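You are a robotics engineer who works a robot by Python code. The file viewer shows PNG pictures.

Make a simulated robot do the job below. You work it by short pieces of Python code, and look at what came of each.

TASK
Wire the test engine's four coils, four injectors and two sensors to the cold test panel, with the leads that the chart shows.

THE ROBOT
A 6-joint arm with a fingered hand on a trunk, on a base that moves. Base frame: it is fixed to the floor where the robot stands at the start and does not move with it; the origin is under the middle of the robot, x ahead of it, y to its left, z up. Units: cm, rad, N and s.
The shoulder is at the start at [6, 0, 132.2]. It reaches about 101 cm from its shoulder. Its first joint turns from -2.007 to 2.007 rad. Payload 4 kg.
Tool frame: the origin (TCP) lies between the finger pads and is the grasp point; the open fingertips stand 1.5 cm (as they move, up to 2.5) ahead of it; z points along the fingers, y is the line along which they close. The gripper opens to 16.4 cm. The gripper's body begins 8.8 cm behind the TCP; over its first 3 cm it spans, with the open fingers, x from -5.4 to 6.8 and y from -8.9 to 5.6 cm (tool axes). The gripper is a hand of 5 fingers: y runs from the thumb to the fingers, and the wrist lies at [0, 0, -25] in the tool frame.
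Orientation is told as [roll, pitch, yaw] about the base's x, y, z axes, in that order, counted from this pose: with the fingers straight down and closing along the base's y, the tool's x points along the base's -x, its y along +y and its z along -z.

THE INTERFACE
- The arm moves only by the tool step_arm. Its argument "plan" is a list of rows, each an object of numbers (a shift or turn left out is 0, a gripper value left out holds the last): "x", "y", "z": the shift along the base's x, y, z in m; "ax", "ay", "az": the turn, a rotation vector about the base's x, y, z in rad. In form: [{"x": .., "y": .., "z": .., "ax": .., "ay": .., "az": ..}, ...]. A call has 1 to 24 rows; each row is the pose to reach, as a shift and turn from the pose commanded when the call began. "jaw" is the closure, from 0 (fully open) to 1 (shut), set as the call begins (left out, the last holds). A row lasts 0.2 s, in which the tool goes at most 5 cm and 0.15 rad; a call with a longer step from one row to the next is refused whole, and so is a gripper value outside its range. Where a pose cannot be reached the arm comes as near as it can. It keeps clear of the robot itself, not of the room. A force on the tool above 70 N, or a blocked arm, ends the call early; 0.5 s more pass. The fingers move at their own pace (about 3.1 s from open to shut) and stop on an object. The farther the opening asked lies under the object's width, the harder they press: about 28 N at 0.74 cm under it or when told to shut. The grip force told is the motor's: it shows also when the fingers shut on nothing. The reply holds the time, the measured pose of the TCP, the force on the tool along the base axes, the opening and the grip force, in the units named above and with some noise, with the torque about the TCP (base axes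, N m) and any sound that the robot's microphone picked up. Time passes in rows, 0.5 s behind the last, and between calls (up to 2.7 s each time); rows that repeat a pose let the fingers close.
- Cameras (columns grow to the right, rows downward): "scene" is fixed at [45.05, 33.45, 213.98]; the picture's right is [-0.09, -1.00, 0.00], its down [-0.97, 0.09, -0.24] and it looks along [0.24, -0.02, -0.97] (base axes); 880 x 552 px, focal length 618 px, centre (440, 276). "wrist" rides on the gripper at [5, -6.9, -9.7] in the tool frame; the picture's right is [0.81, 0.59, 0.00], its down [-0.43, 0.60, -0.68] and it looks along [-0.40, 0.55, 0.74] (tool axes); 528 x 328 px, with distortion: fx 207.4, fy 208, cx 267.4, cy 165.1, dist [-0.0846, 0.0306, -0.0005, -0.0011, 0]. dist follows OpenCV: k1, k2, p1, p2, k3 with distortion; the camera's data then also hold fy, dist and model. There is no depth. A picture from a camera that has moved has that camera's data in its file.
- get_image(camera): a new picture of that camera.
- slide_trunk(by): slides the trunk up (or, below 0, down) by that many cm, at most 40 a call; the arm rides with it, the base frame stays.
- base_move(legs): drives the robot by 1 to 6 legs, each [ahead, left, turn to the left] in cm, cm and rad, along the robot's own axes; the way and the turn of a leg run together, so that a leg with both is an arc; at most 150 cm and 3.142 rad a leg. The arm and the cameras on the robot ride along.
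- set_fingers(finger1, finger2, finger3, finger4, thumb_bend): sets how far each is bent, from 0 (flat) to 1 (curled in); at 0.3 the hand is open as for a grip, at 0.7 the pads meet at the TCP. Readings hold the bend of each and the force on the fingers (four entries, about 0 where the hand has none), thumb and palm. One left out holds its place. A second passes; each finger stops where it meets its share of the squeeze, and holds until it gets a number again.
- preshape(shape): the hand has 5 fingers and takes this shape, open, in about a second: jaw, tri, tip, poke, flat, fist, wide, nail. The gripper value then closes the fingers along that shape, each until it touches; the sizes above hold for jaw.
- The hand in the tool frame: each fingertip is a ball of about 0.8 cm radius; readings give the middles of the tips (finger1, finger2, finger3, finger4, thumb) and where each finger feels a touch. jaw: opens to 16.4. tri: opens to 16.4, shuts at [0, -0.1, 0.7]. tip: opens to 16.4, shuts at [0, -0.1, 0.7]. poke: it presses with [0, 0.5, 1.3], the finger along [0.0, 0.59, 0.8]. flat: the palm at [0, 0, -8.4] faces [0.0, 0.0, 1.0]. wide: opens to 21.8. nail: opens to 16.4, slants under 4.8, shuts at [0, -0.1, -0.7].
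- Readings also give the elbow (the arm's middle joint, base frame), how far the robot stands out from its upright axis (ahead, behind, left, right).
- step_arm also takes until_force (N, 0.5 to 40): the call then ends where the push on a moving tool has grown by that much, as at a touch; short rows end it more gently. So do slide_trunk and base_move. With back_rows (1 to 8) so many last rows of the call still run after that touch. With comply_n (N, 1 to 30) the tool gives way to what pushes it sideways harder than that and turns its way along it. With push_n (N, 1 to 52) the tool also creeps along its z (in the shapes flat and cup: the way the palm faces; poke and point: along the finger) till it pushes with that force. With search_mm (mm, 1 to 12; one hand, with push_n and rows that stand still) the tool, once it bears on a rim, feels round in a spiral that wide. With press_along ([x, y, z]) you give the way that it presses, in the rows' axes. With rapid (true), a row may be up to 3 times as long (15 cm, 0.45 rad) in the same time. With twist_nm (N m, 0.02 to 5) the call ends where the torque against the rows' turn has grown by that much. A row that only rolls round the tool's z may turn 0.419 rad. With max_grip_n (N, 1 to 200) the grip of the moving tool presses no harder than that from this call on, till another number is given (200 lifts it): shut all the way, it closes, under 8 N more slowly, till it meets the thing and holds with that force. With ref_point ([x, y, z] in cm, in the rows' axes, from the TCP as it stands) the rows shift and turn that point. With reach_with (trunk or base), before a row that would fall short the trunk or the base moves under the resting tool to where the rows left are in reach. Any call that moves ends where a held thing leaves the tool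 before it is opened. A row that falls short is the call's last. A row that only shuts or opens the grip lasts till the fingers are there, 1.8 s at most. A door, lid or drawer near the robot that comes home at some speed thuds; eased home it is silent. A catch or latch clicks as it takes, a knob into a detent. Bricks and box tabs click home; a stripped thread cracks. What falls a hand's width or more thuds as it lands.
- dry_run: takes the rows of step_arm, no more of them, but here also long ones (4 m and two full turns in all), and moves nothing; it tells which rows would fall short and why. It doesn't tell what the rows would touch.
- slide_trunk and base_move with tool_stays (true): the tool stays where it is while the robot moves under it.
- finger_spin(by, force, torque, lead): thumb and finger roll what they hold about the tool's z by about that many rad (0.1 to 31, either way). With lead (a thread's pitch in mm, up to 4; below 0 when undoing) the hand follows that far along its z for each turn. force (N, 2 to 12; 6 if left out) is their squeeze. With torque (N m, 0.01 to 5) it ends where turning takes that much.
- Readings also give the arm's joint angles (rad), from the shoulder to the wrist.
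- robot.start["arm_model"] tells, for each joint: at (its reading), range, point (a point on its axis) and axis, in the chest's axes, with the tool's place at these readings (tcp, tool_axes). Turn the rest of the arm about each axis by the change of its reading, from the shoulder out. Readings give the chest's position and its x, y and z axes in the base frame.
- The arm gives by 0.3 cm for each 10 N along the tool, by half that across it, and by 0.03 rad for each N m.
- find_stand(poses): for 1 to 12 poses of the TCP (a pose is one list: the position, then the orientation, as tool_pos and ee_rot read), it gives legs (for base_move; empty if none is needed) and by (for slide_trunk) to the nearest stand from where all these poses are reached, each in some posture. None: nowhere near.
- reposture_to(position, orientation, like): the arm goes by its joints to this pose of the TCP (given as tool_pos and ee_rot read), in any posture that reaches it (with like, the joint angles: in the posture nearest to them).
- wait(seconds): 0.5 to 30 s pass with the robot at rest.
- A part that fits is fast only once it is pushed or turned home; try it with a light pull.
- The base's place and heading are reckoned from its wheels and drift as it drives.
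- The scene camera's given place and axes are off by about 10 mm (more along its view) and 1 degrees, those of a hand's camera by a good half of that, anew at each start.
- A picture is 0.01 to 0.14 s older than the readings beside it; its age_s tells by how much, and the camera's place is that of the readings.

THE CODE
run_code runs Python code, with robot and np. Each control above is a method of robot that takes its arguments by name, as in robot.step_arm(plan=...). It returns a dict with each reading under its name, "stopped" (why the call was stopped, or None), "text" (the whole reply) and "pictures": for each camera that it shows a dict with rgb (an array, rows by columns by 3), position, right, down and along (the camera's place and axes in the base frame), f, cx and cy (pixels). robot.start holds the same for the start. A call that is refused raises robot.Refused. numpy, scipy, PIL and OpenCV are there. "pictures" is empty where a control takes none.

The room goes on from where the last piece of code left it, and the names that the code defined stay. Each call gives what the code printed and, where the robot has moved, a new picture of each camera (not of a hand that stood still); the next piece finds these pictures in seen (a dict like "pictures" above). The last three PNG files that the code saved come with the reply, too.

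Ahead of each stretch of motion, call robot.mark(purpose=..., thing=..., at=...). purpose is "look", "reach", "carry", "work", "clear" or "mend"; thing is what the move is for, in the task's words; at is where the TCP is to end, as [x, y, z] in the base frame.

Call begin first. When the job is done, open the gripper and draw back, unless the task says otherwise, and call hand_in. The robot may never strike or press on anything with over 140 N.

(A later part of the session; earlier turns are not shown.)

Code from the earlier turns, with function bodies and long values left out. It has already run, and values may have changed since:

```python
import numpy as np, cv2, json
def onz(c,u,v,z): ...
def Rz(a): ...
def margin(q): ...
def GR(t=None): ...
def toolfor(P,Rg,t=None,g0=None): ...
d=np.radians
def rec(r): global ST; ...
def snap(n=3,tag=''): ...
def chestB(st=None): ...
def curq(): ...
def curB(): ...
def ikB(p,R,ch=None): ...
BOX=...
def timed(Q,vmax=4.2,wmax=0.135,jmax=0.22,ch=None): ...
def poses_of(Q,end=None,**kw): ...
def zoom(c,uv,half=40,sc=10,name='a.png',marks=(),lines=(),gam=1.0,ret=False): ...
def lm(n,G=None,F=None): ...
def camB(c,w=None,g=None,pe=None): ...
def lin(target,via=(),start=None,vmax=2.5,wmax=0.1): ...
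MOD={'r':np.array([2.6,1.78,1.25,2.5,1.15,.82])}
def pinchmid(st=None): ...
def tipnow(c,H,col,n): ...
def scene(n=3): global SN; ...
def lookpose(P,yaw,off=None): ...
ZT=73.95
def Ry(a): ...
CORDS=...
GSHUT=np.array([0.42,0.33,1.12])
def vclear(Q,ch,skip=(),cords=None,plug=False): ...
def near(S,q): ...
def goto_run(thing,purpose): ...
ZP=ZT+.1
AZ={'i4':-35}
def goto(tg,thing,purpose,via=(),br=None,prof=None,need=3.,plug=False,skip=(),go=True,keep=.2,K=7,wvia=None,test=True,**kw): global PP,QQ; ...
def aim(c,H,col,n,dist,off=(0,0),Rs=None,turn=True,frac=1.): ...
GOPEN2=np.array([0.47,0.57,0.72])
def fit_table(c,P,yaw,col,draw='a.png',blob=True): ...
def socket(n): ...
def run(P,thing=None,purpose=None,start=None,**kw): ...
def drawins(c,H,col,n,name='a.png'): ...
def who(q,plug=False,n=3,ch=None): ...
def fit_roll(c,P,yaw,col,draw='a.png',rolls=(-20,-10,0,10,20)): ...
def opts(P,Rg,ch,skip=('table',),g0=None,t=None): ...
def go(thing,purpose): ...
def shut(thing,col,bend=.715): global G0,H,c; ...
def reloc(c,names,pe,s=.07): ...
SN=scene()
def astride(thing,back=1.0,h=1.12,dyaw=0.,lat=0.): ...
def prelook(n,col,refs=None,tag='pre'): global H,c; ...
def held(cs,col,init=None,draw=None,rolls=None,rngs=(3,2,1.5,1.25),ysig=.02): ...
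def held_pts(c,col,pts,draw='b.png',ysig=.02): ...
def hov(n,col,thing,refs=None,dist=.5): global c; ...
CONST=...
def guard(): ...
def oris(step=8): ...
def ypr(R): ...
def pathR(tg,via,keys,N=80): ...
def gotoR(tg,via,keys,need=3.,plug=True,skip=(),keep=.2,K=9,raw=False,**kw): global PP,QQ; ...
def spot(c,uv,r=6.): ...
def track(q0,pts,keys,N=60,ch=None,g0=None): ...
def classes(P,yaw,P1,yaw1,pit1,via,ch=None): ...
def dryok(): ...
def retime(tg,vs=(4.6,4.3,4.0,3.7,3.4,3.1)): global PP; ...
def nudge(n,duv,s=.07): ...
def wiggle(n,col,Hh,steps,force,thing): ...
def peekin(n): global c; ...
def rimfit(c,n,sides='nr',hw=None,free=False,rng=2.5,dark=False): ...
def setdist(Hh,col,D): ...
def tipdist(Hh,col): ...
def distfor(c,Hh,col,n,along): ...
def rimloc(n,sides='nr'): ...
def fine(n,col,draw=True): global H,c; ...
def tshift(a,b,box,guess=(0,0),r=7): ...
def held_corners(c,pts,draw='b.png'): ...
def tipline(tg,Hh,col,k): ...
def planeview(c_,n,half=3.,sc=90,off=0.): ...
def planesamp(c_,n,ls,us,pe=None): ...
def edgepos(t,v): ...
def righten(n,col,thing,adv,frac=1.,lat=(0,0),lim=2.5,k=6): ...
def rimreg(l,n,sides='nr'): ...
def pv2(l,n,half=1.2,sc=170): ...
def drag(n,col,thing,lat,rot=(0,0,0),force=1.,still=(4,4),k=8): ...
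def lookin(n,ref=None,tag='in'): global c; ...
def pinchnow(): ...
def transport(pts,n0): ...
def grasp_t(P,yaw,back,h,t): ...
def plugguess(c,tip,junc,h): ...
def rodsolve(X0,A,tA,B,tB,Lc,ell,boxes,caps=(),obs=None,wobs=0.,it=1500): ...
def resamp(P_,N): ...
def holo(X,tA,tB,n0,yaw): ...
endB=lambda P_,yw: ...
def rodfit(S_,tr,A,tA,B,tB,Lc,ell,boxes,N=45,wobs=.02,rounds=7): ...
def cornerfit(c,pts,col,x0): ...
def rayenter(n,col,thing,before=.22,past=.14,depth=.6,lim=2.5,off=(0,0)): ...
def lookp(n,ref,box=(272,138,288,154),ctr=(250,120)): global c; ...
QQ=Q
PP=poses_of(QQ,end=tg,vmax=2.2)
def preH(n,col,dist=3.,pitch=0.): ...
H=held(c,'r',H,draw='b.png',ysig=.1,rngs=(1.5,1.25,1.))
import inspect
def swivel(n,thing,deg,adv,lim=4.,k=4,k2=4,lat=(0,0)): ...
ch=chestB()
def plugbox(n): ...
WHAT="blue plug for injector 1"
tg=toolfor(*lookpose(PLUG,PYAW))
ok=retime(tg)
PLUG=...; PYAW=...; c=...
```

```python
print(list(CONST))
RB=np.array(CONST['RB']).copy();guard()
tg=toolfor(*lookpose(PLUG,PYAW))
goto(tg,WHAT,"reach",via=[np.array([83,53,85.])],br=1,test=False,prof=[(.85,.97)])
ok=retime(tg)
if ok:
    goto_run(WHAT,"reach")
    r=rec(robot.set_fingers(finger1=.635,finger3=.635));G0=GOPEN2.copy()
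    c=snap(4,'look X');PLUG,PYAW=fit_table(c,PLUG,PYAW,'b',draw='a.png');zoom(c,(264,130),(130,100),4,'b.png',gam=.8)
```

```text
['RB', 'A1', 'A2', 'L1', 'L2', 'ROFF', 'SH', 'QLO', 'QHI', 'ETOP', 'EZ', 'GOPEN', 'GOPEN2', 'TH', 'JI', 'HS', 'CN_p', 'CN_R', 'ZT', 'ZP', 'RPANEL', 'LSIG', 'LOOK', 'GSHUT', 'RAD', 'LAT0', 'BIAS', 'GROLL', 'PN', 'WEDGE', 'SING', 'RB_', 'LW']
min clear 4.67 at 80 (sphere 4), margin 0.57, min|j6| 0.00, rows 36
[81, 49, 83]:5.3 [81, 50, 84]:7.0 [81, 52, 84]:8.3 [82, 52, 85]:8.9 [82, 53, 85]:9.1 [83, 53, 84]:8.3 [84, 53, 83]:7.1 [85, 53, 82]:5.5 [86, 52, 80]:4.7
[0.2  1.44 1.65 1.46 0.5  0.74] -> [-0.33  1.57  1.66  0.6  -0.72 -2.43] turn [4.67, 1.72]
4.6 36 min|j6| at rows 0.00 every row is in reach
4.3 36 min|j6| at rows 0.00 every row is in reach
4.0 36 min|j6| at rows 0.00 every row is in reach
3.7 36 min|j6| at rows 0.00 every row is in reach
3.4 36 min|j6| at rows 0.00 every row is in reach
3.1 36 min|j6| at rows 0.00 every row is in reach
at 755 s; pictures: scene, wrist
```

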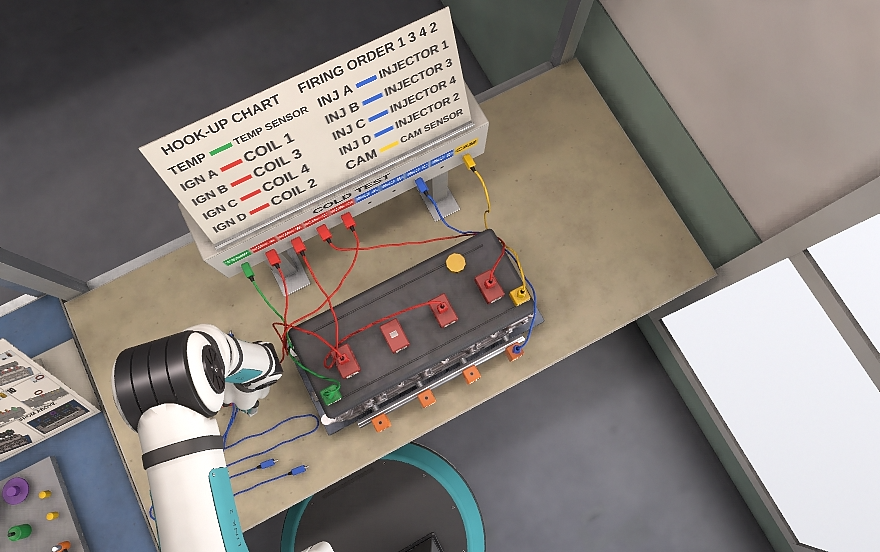

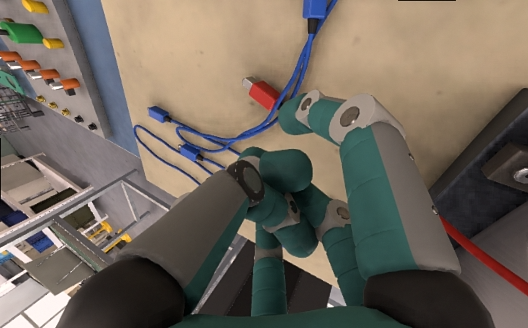

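```python
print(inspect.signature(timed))
def retime2(tg):
    global PP
    w0=inspect.signature(timed).parameters['wmax'].default
    for f in (1,.985,.97,.955,.94,.92,.9):
        PP=poses_of(QQ,end=tg,wmax=w0*f);j=min(abs(near(ikB(*p),QQ[min(80,int(i*80/len(PP)))])[4]) for i,p in enumerate(PP))
        if j>.014 or f==.9:
            t=dryok();print(f,len(PP),'min|j6| at rows %.3f'%j,t[:110])
            if t.startswith('every row') and j>.014: return True
ok=retime2(tg)
if ok:
    goto_run(WHAT,"reach")
    r=rec(robot.set_fingers(finger1=.635,finger3=.635));G0=GOPEN2.copy()
    c=snap(4,'look X');PLUG,PYAW=fit_table(c,PLUG,PYAW,'b',draw='a.png');zoom(c,(264,130),(130,100),4,'b.png',gam=.8)
```

```text
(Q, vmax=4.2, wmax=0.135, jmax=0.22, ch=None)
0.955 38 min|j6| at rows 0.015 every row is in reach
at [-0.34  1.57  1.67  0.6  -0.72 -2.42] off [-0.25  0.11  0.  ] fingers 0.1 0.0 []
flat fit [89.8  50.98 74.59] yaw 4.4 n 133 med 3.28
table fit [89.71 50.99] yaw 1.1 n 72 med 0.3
at 766 s; pictures: scene, wrist, a.png, b.png
```

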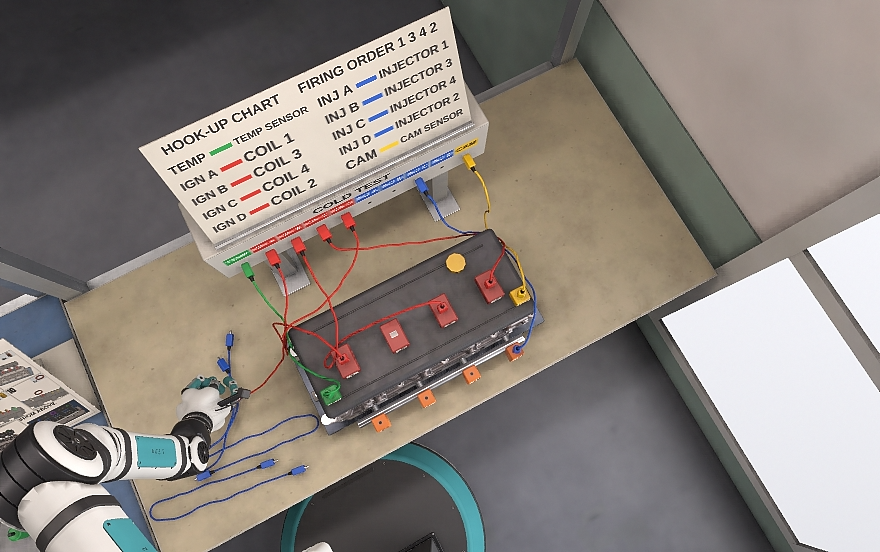

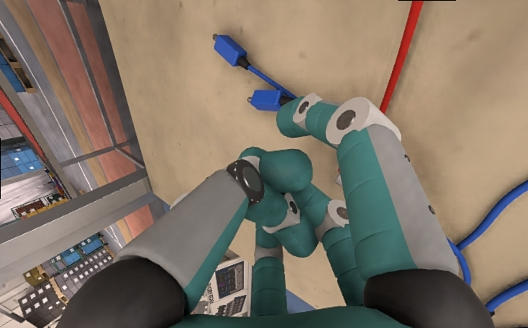

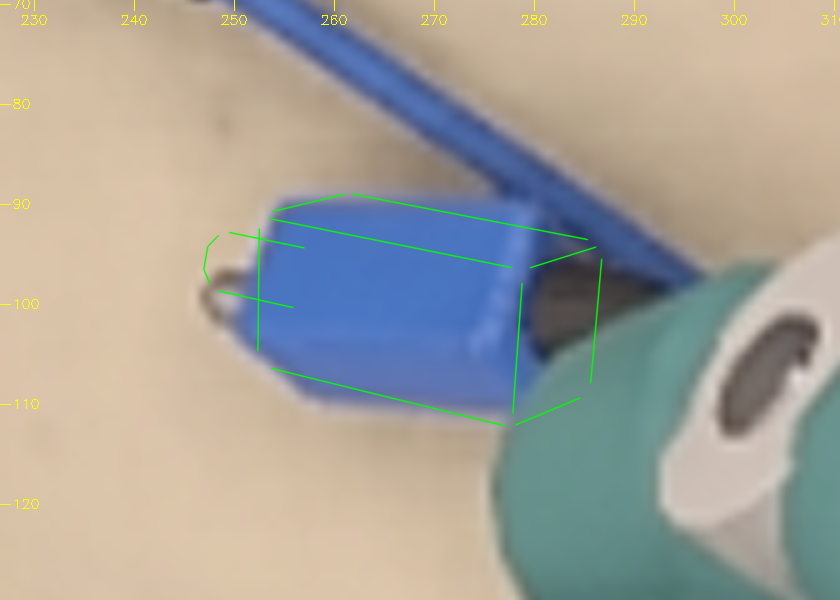

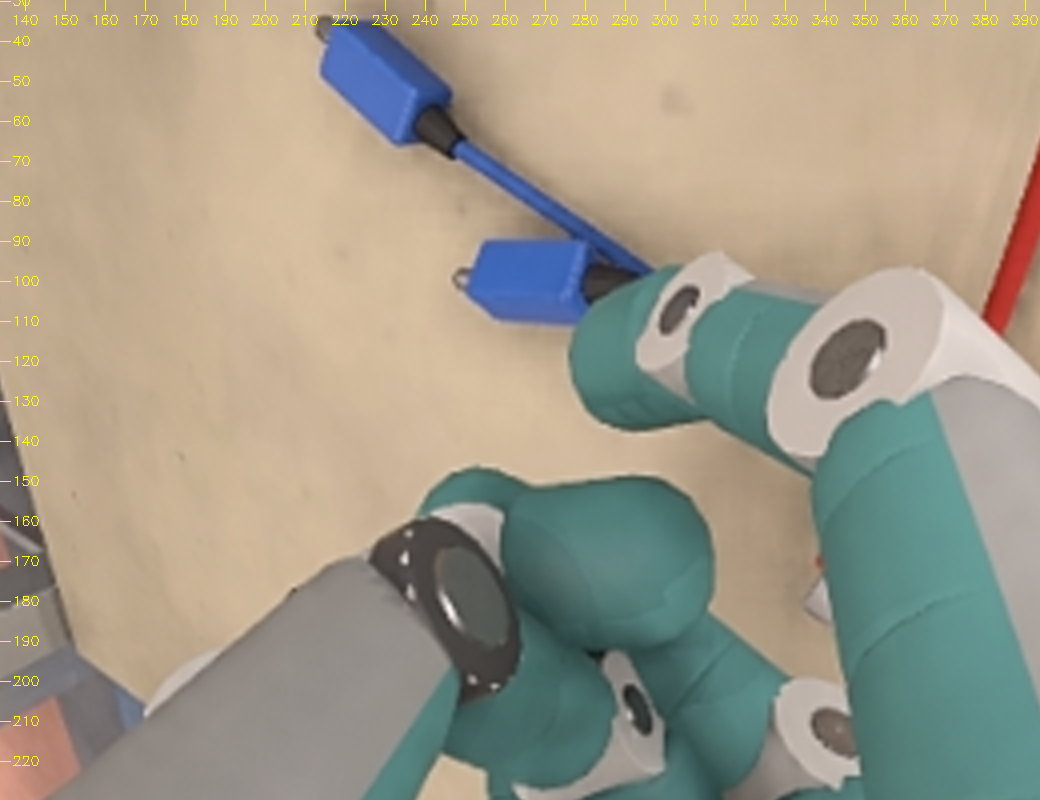

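```python
for y in (5,15):
    P_,Y_,R_=fit_roll(c,np.array([89.7,51.0,74.6]),d(y),'b',draw='a.png',rolls=(-45,-35,-25,-15,15,25,35))
cam=camB(c)
print([onz(cam,*uv,ZT+.2).round(2) for uv in [(255,71),(270,82),(283,91),(296,98)]])
PY_,YY_,RY_=fit_roll(c,np.array([94.05,47.5,74.6]),d(-35),'b',draw='b.png',rolls=(-15,0,15))
```

```text
fit [89.65 50.96] yaw,roll [  9.3 -52.8] score 64
fit [89.65 50.96] yaw,roll [  9.3 -52.8] score 64
[array([91.78, 48.91, 74.15]), array([90.11, 49.6 , 74.15]), array([88.74, 50.13, 74.15]), array([87.44, 50.46, 74.15])]
fit [94.2  47.41] yaw,roll [-28.3   1.2] score 83
at 766 s; pictures: a.png, b.png
```

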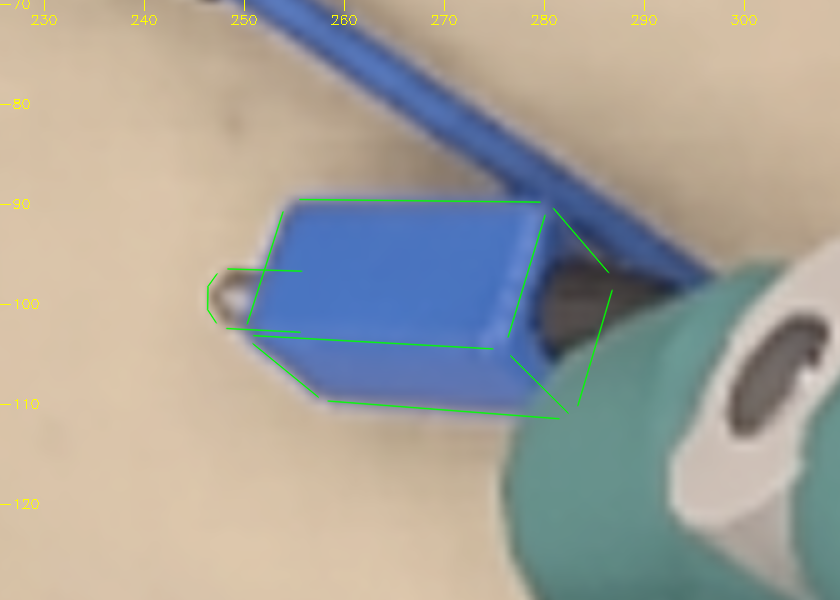

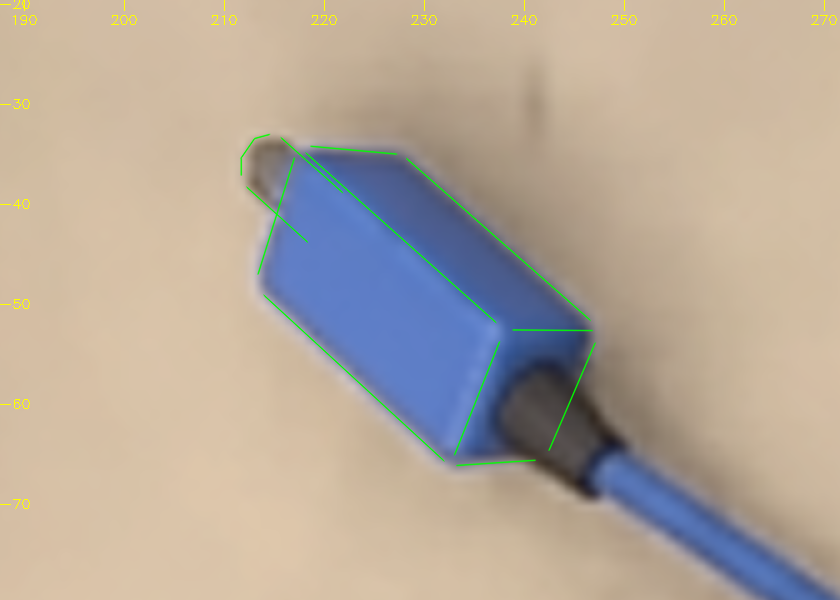

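```python
PLUG,PYAW=np.array([P_[0],P_[1],ZP+.685]),Y_
print(opts(PLUG+[0,0,.4],Rz(PYAW),chestB()))
q=astride(WHAT,back=.9,h=1.18,lat=.15)
c=snap(3,'astride X');zoom(c,(264,130),(60,45),8,'b.png',gam=.8);print(ST['finger forces'])
```

```text
[([-0.09, 1.69, 1.48, -0.06, -0.68, -2.51], 0.49, 3.4)]
tips f1,f3 (fwd,left,above table) [[-0.8, -1.9, 1.06], [-0.76, 2.32, 1.09]]
[0.1, 0.0, 0.0, 0.0, 0.0, 0.1]
at 768 s; pictures: scene, wrist, b.png
```

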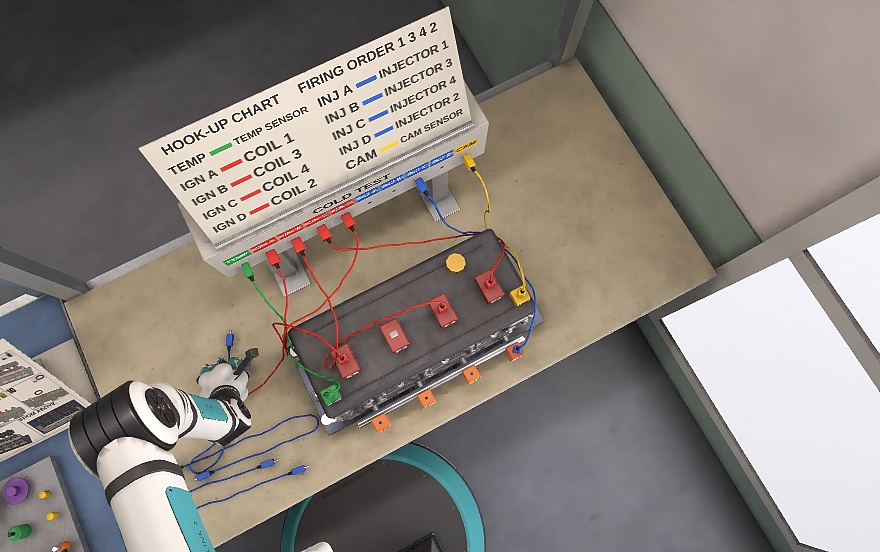

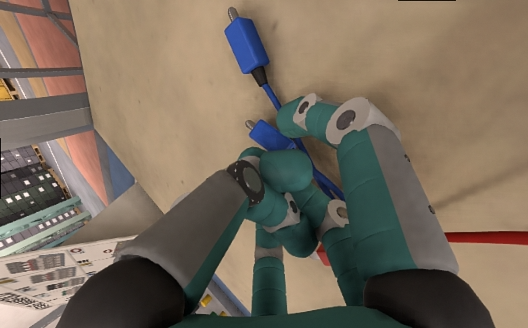

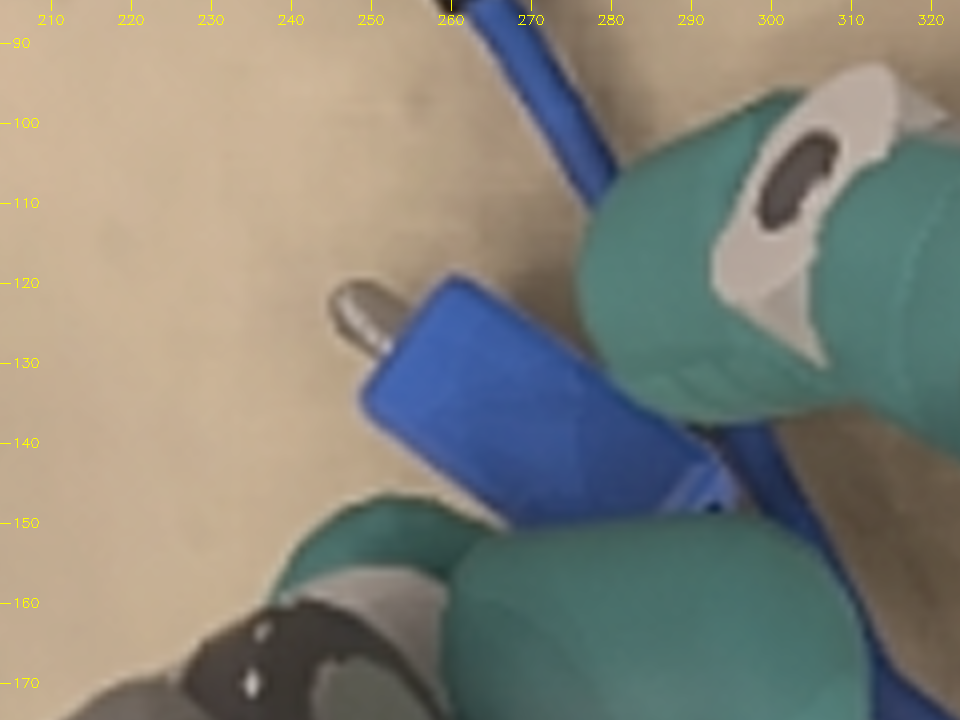

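```python
shut(WHAT,'b')
H=held(c,'b',H,draw='a.png',rolls=(0,-14,14,-28,28,40),ysig=.06)
```

```text
bend [0.66, 0.65] fingers [5.3, 0.0, 5.5, 0.1]
tips f1,f3 (fwd,left,above table) [[-0.28, -1.09, 1.28], [-0.25, 1.57, 1.06]]
held: centre [ 0.5   0.02 -0.29] roll,pitch,yaw [0.4 5.2 2.2] sd [2.4 2.5 2. ] tip [ 2.79  0.11 -0.49] score 26
held: centre [ 0.58  0.2  -0.45] roll,pitch,yaw [-1.2  8.4  0.1] tip [ 2.86  0.21 -0.78] score 26
at 770 s; pictures: scene, wrist, a.png
```

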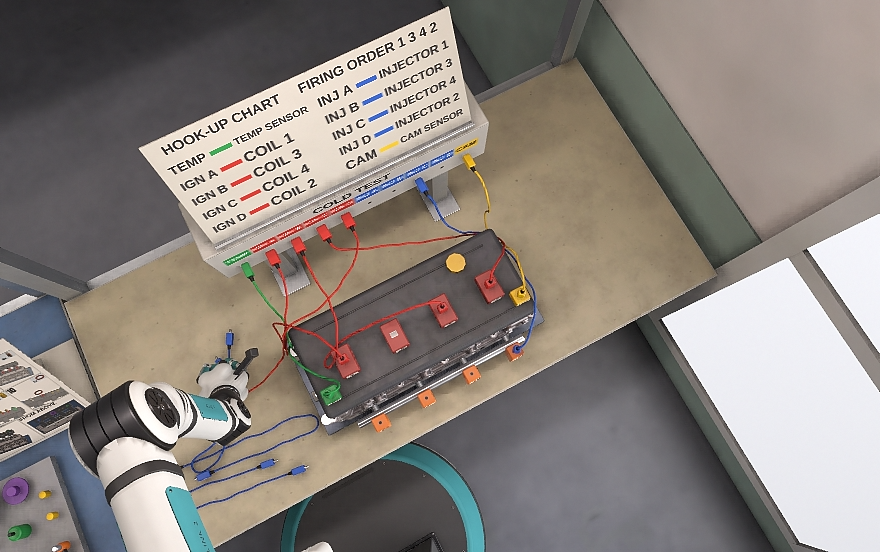

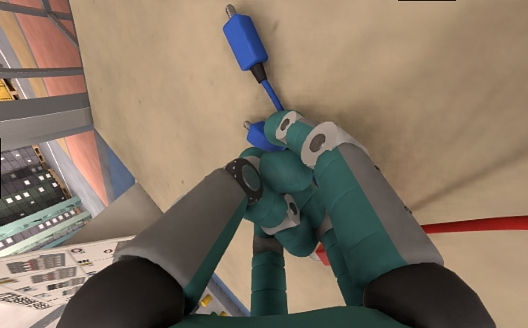

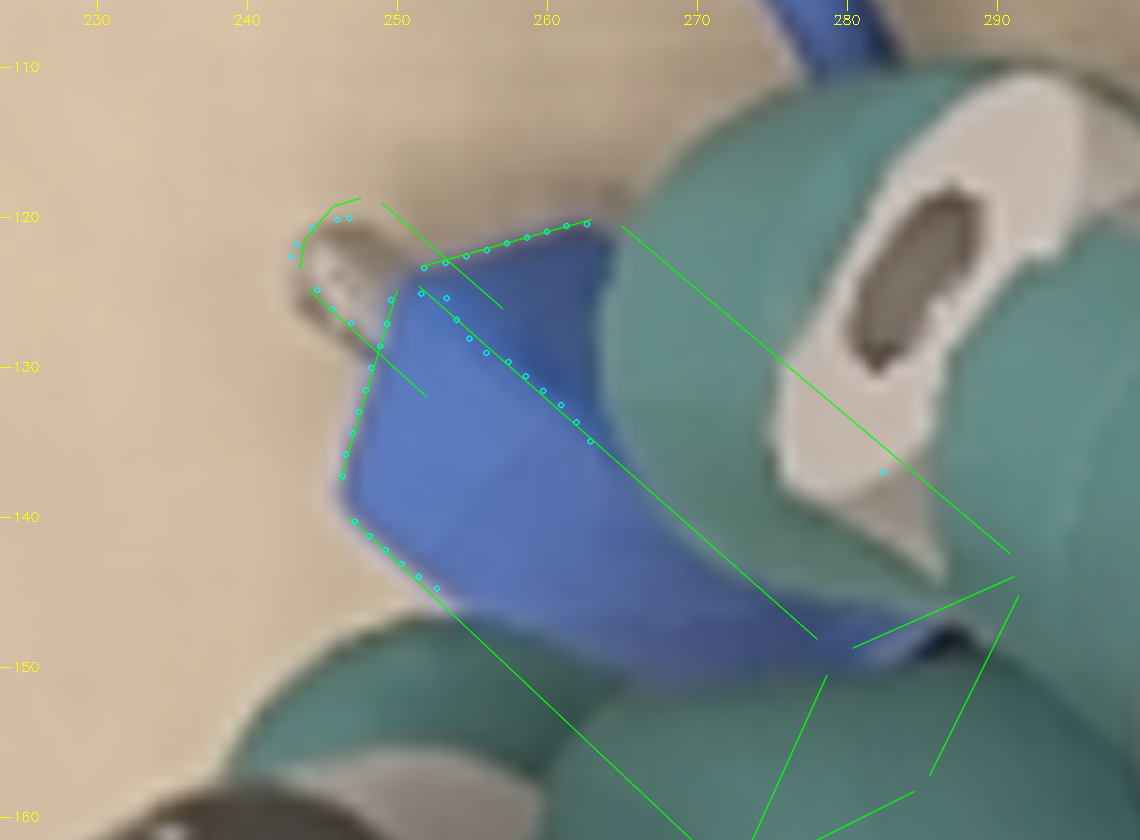

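```python
SK='i1';TH_="blue plug into injector 1";S_,Rs=socket(SK);p0=pinchnow()
tg=preH(SK,'b',3.)
print(ikB(*tg))
goto(tg,TH_,"carry",via=[p0+[-1,.5,7],np.array([78,50,95.]),np.array([64,38,99.]),S_+[-.5,1.5,10]],br=1,plug=True,test=False,prof=[(.15,.03),(.85,.97)])
```

```text
[array([ 1.38,  1.33,  2.05,  1.55,  0.75, -2.85]), array([ 1.38,  1.33,  2.05, -1.59, -0.75,  0.29])]
min clear 0.18 at 0 (sphere 4), margin 0.19, min|j6| 0.63, rows 23
[89, 51, 75]:0.2 [88, 52, 82]:3.3 [85, 52, 88]:5.7 [79, 50, 94]:5.2 [72, 46, 98]:5.1 [67, 38, 100]:2.9 [63, 29, 99]:2.7 [61, 24, 95]:2.9 [60, 24, 91]:2.7
[-0.1   1.69  1.5  -0.03 -0.7  -2.53] -> [ 1.38  1.33  2.05 -1.59 -0.75  0.29] turn [2.97, 2.92]
at 770 s; pictures: none, as the robot has not moved
```

```python
r=run(lin((curB()[0]+np.array([-1,.5,7.]),curB()[1]),vmax=3.),TH_,"carry")
c=snap(3,'lifted X');scene();zoom(SN,(225,410),(70,90),6,'b.png');H=held(c,'b',H,draw='a.png',ysig=.06);print(ST['finger forces'])
```

```text
held: centre [ 0.67  0.2  -0.52] roll,pitch,yaw [-0.1  3.2  2.1] tip [ 2.96  0.29 -0.64] score 27
[5.2, 0.1, 5.4, 0.0, 0.0, 0.1]
at 771 s; pictures: scene, wrist, b.png, a.png
```

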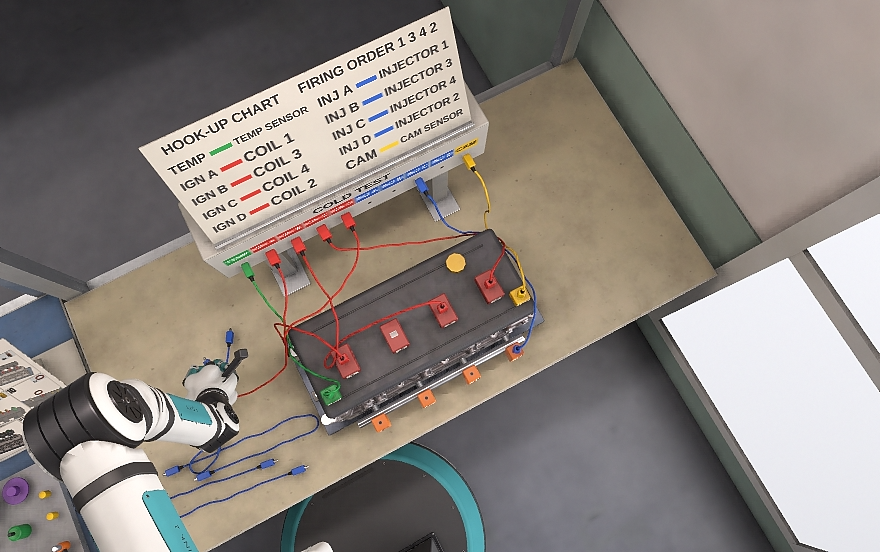

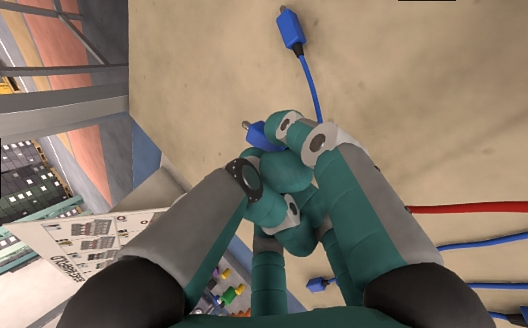

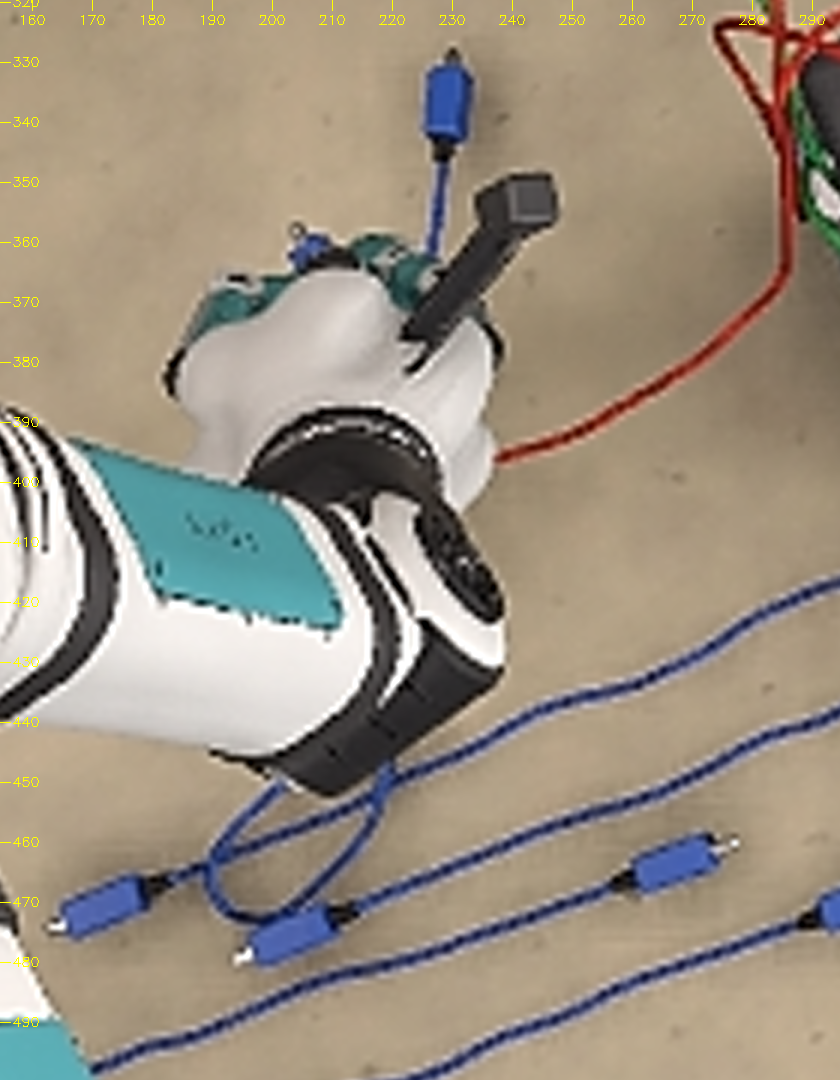

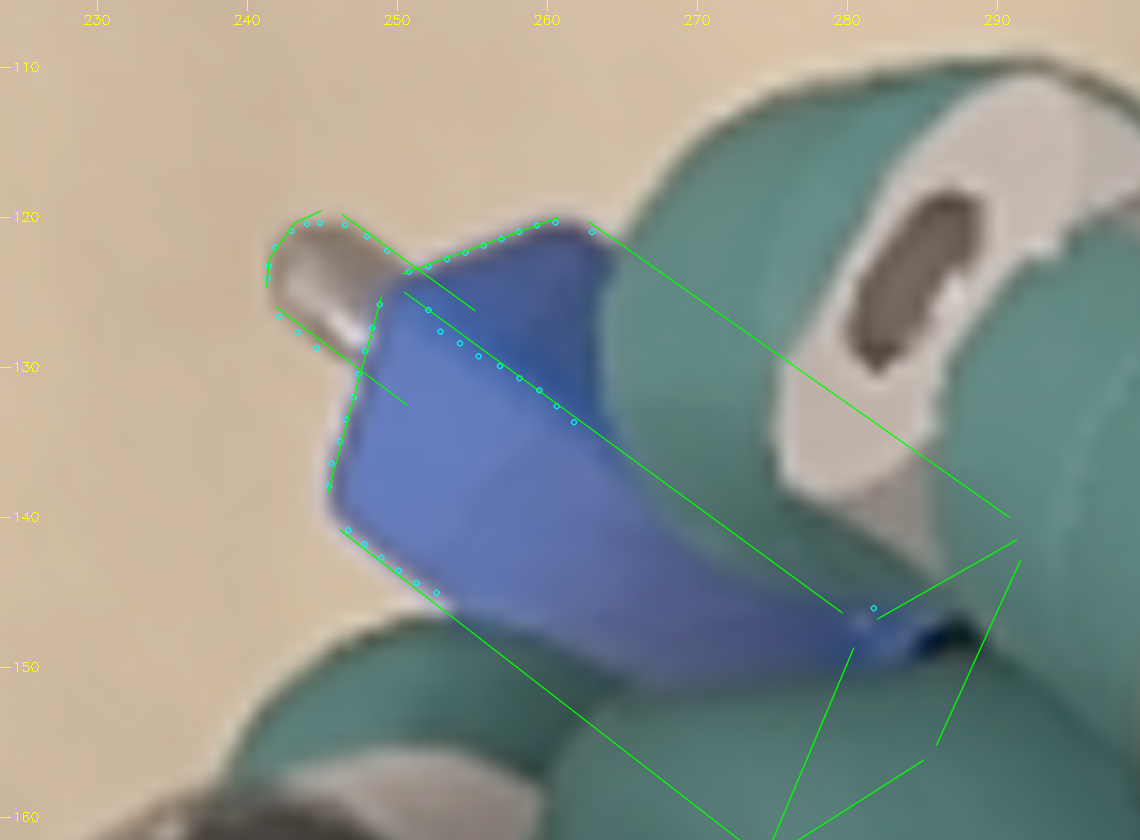

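```python
p0=pinchnow();tg=preH(SK,'b',3.)
goto(tg,TH_,"carry",via=[np.array([80,52,93.]),np.array([66,40,98.]),S_+[0,2,10]],br=1,plug=True,test=False,prof=[(.85,.97)])
if go(TH_,"carry"):
    prelook(SK,'b');scene();zoom(SN,(260,420),(120,110),4,'c.png')
```

```text
min clear 2.77 at 57 (sphere 23), margin 0.33, min|j6| 0.66, rows 24
[88, 51, 82]:5.7 [85, 52, 88]:5.7 [81, 52, 92]:5.1 [76, 49, 96]:3.4 [70, 45, 98]:3.3 [65, 37, 99]:2.8 [62, 29, 98]:2.8 [61, 25, 95]:2.9 [60, 24, 91]:2.9
[-0.11  1.49  1.75 -0.02 -0.74 -2.53] -> [ 1.43  1.37  1.98 -1.75 -0.82  0.41] turn [3.04, 2.94]
at [ 1.43  1.37  1.98 -1.75 -0.81  0.41] off [-0.16 -0.26  0.07] fingers 5.3 5.3 []
held: centre [ 0.72  0.2  -0.27] roll,pitch,yaw [27.8 -7.6  0. ] tip [3.   0.2  0.04] score 18
i1 [220.8 102.5] pred [219.6 100.9] area 33 
pose error [-0.08  0.05 -0.11] [0.01 0.02 0.  ] res [-0. -0.]
tip in socket frame (along,left,up) [-2.92 -0.06  1.03] roll,pitch,yaw [ 27.8 -11.4   0.7]
at 777 s; pictures: scene, wrist, b.png, a.png, c.png
```

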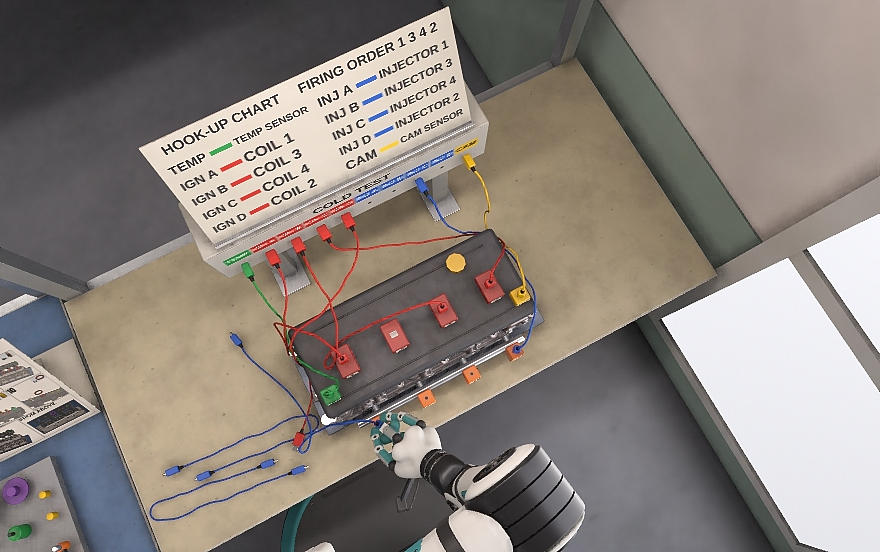

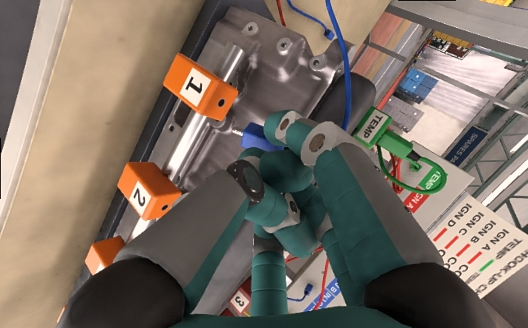

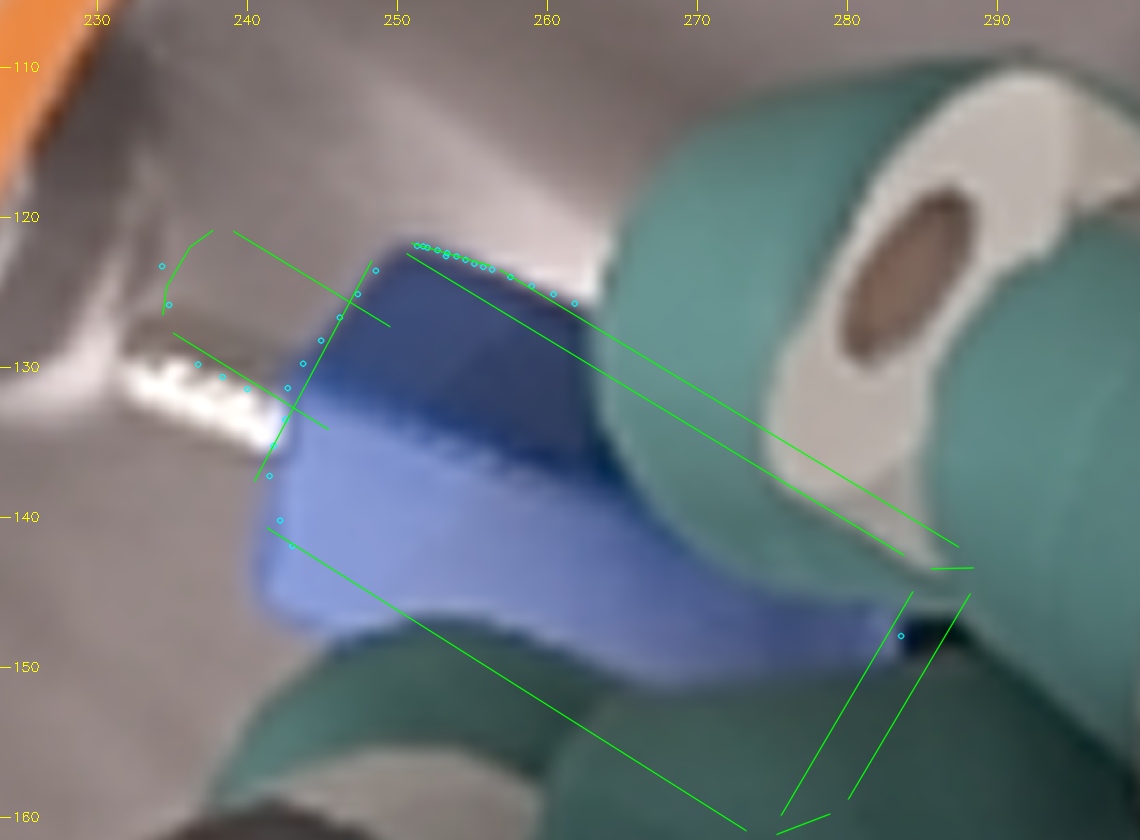

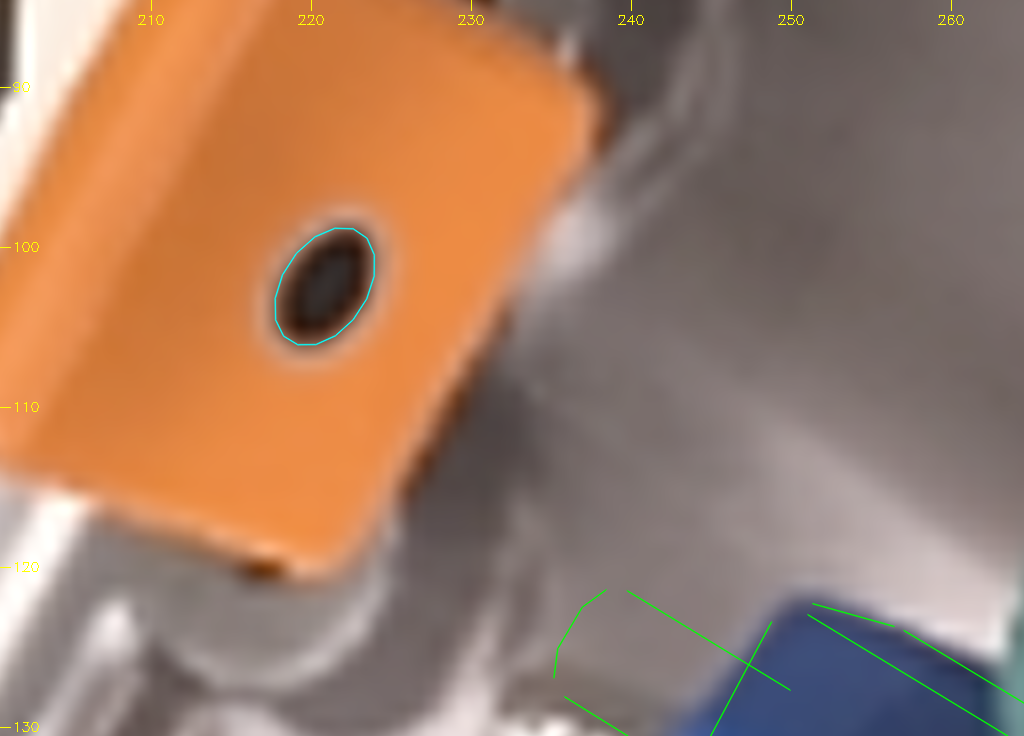

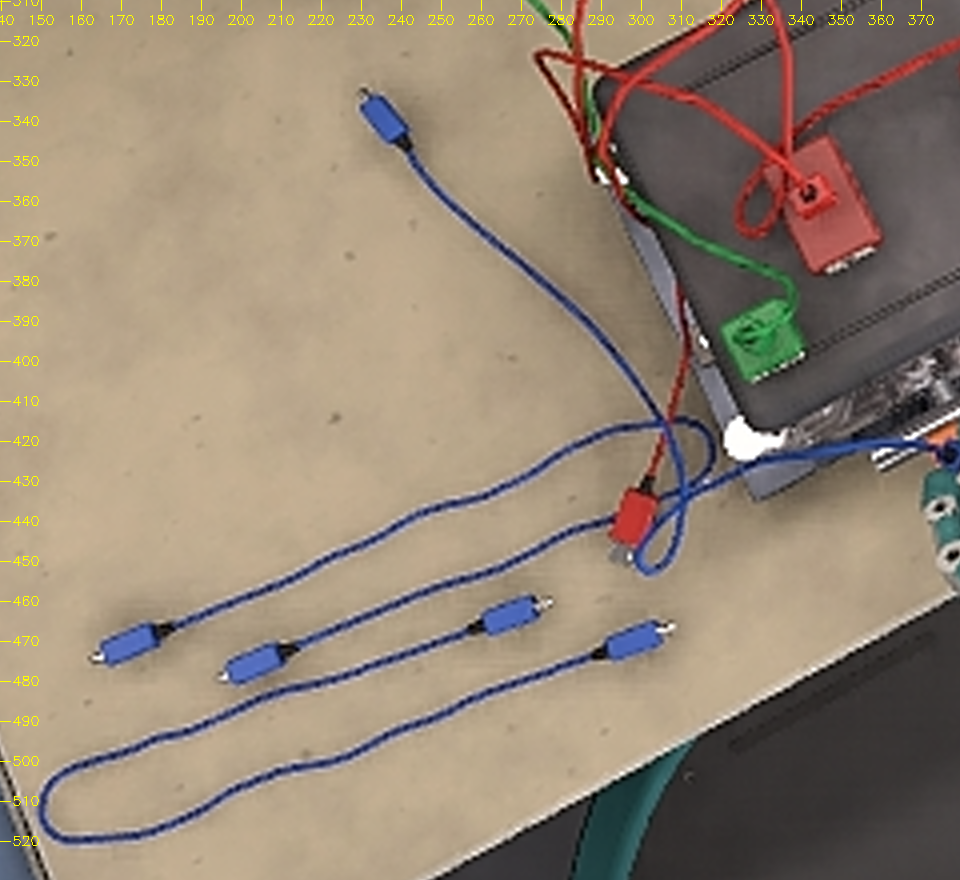

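```python
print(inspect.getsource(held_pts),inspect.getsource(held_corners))
mid=pinchmid(c['st']);Gr=GR()
for pit in(-15,-25):
    Rp=Gr@Ry(d(pit));H=held(c,'b',(mid+Rp@[.65,0,-.45],Rp),draw='b.png',rolls=(0,-10,10),ysig=.06)
tipnow(c,H,'b',SK);zoom(SN,(305,430),(35,35),14,'c.png')
```

```text
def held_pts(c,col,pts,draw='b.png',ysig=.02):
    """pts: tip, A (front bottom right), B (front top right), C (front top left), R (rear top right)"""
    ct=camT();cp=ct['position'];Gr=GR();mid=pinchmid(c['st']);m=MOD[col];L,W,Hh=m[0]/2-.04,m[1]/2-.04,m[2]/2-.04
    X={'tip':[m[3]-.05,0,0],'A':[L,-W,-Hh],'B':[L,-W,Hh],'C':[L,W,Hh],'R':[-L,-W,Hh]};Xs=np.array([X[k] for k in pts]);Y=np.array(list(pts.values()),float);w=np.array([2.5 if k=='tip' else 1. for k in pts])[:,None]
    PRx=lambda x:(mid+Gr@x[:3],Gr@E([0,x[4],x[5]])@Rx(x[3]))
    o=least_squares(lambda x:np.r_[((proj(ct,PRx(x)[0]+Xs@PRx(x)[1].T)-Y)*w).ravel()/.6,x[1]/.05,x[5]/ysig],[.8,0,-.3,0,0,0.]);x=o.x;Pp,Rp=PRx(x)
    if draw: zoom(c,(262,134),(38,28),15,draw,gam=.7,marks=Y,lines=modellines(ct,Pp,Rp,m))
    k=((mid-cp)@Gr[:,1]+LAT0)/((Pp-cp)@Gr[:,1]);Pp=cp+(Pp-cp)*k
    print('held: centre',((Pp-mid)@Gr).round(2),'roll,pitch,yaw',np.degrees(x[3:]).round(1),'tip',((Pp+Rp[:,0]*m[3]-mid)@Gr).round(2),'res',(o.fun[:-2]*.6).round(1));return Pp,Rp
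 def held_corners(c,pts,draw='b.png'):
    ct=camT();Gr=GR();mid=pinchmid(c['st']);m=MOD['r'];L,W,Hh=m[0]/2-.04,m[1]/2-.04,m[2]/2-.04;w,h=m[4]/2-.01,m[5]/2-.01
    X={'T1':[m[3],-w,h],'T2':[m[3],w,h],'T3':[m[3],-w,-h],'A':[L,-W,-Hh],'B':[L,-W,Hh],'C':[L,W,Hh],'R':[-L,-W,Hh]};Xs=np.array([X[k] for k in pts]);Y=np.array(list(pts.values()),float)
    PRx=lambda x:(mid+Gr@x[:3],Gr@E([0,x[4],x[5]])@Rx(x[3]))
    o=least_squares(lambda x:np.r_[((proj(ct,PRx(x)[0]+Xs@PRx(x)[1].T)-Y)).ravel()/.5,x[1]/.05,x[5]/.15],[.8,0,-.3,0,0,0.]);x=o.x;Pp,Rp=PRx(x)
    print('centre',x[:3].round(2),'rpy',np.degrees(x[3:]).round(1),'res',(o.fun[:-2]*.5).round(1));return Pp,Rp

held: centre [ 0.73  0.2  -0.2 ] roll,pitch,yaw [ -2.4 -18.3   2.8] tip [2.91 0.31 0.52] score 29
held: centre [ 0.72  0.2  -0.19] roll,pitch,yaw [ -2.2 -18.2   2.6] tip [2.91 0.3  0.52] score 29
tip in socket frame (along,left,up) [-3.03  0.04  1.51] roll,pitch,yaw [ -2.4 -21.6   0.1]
at 777 s; pictures: b.png, c.png
```

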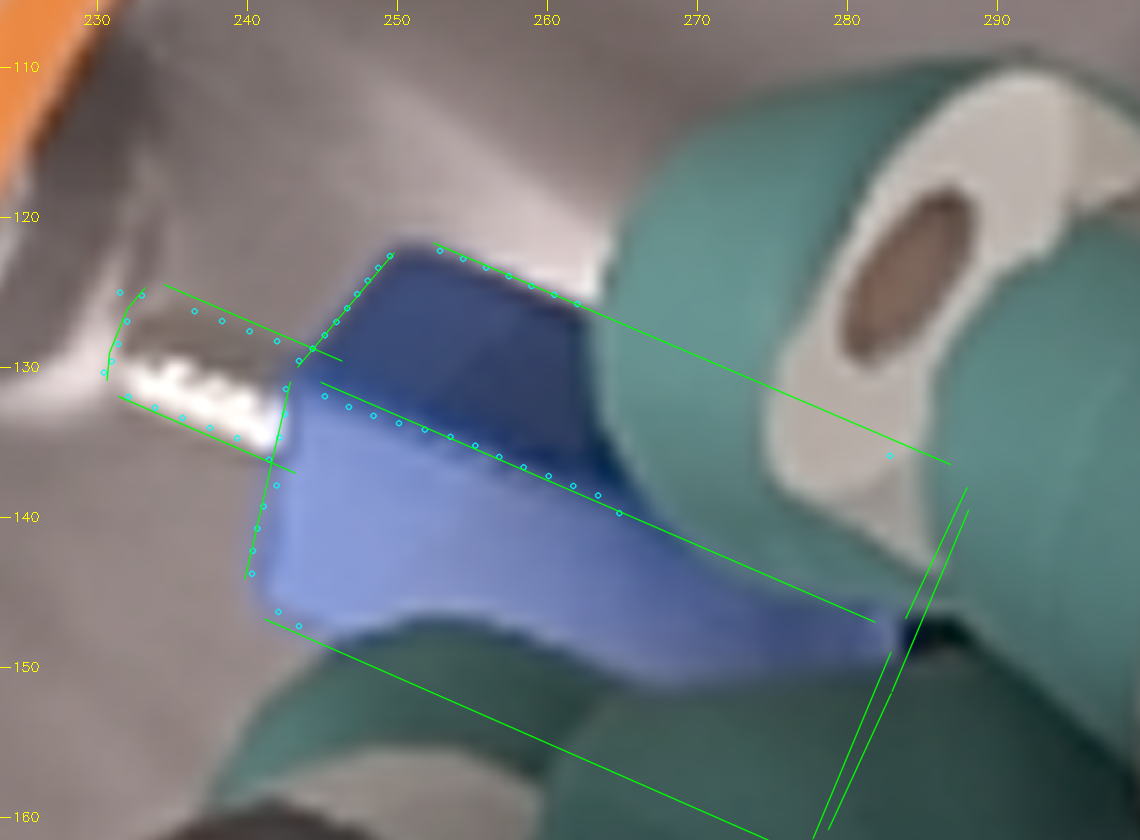

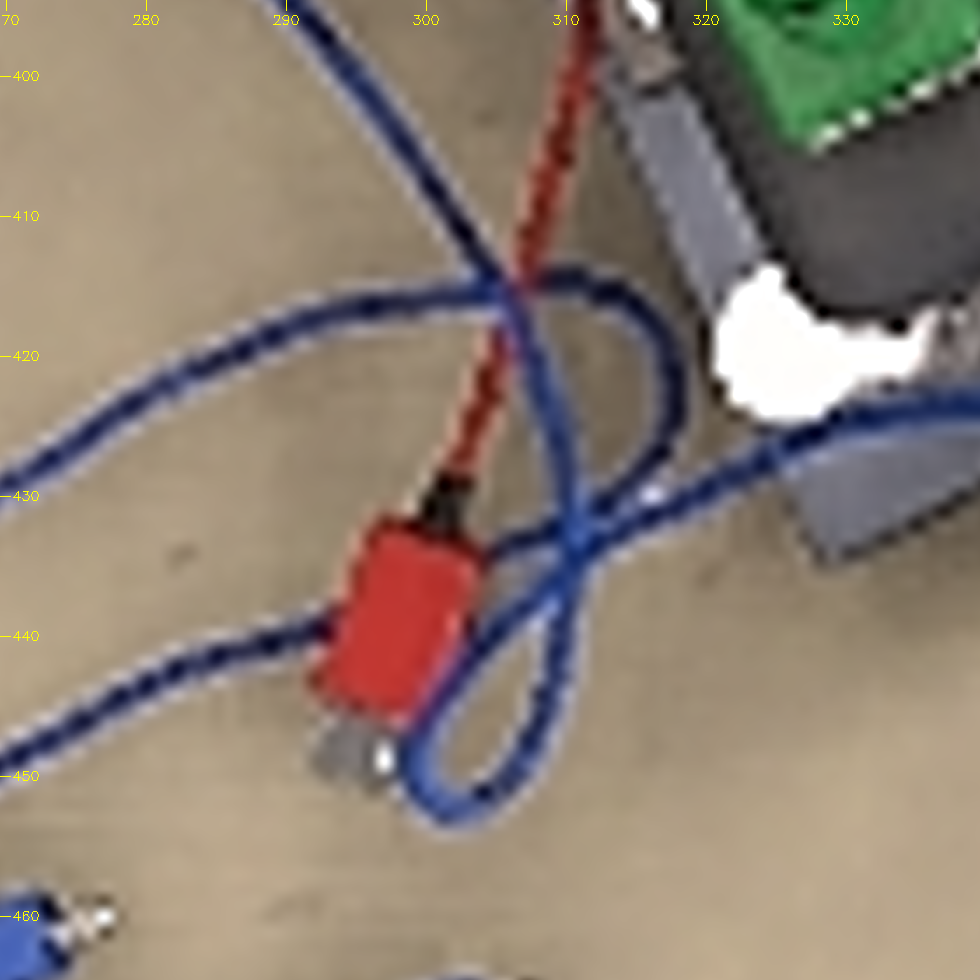

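```python
for fr in (.6,1.):
    tg=aim(c,H,'b',SK,.5,frac=fr);q=near(ikB(*tg),curq());print(fr,q.round(2),round(margin(q),2),who(q),vclear(q,chestB(),('inj1',))[0].min().round(1))
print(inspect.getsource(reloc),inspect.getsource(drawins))
```

```text
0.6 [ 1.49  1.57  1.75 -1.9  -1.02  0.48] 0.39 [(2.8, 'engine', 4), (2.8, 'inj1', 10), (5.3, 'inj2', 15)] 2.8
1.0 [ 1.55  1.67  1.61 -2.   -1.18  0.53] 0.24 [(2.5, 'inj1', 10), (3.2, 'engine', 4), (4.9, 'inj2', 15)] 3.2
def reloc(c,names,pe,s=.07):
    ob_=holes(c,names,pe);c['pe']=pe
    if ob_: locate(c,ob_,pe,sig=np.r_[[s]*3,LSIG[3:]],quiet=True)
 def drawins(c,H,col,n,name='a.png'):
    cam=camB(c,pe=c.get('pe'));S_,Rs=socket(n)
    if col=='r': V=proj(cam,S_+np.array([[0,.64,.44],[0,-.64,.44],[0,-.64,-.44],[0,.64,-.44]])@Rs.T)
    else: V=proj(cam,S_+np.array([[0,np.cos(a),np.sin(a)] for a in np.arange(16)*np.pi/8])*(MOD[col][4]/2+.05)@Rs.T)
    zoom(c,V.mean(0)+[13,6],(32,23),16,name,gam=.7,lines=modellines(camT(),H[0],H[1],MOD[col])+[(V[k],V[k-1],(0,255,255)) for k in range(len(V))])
at 777 s; pictures: none, as the robot has not moved
```

```python
hov(SK,'b',TH_,dist=.6)
H=held(c,'b',H,draw='b.png',rolls=(0,),ysig=.06);tipnow(c,H,'b',SK);drawins(c,H,'b',SK)
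```

```text
i1 [223.7 126.6] pred [224.6 128.2] area 22 
tip in socket frame (along,left,up) [-0.62 -0.1  -0.12] roll,pitch,yaw [-2.1  0.4 -0. ]
fingers [5.4, 0.0, 5.2, 0.0]
held: centre [ 0.71  0.2  -0.15] roll,pitch,yaw [ -3.9 -18.4   4.5] tip [2.88 0.38 0.58] score 29
tip in socket frame (along,left,up) [-0.62 -0.04 -0.08] roll,pitch,yaw [-3.5  0.1  1.9]
at 780 s; pictures: scene, wrist, b.png, a.png
```

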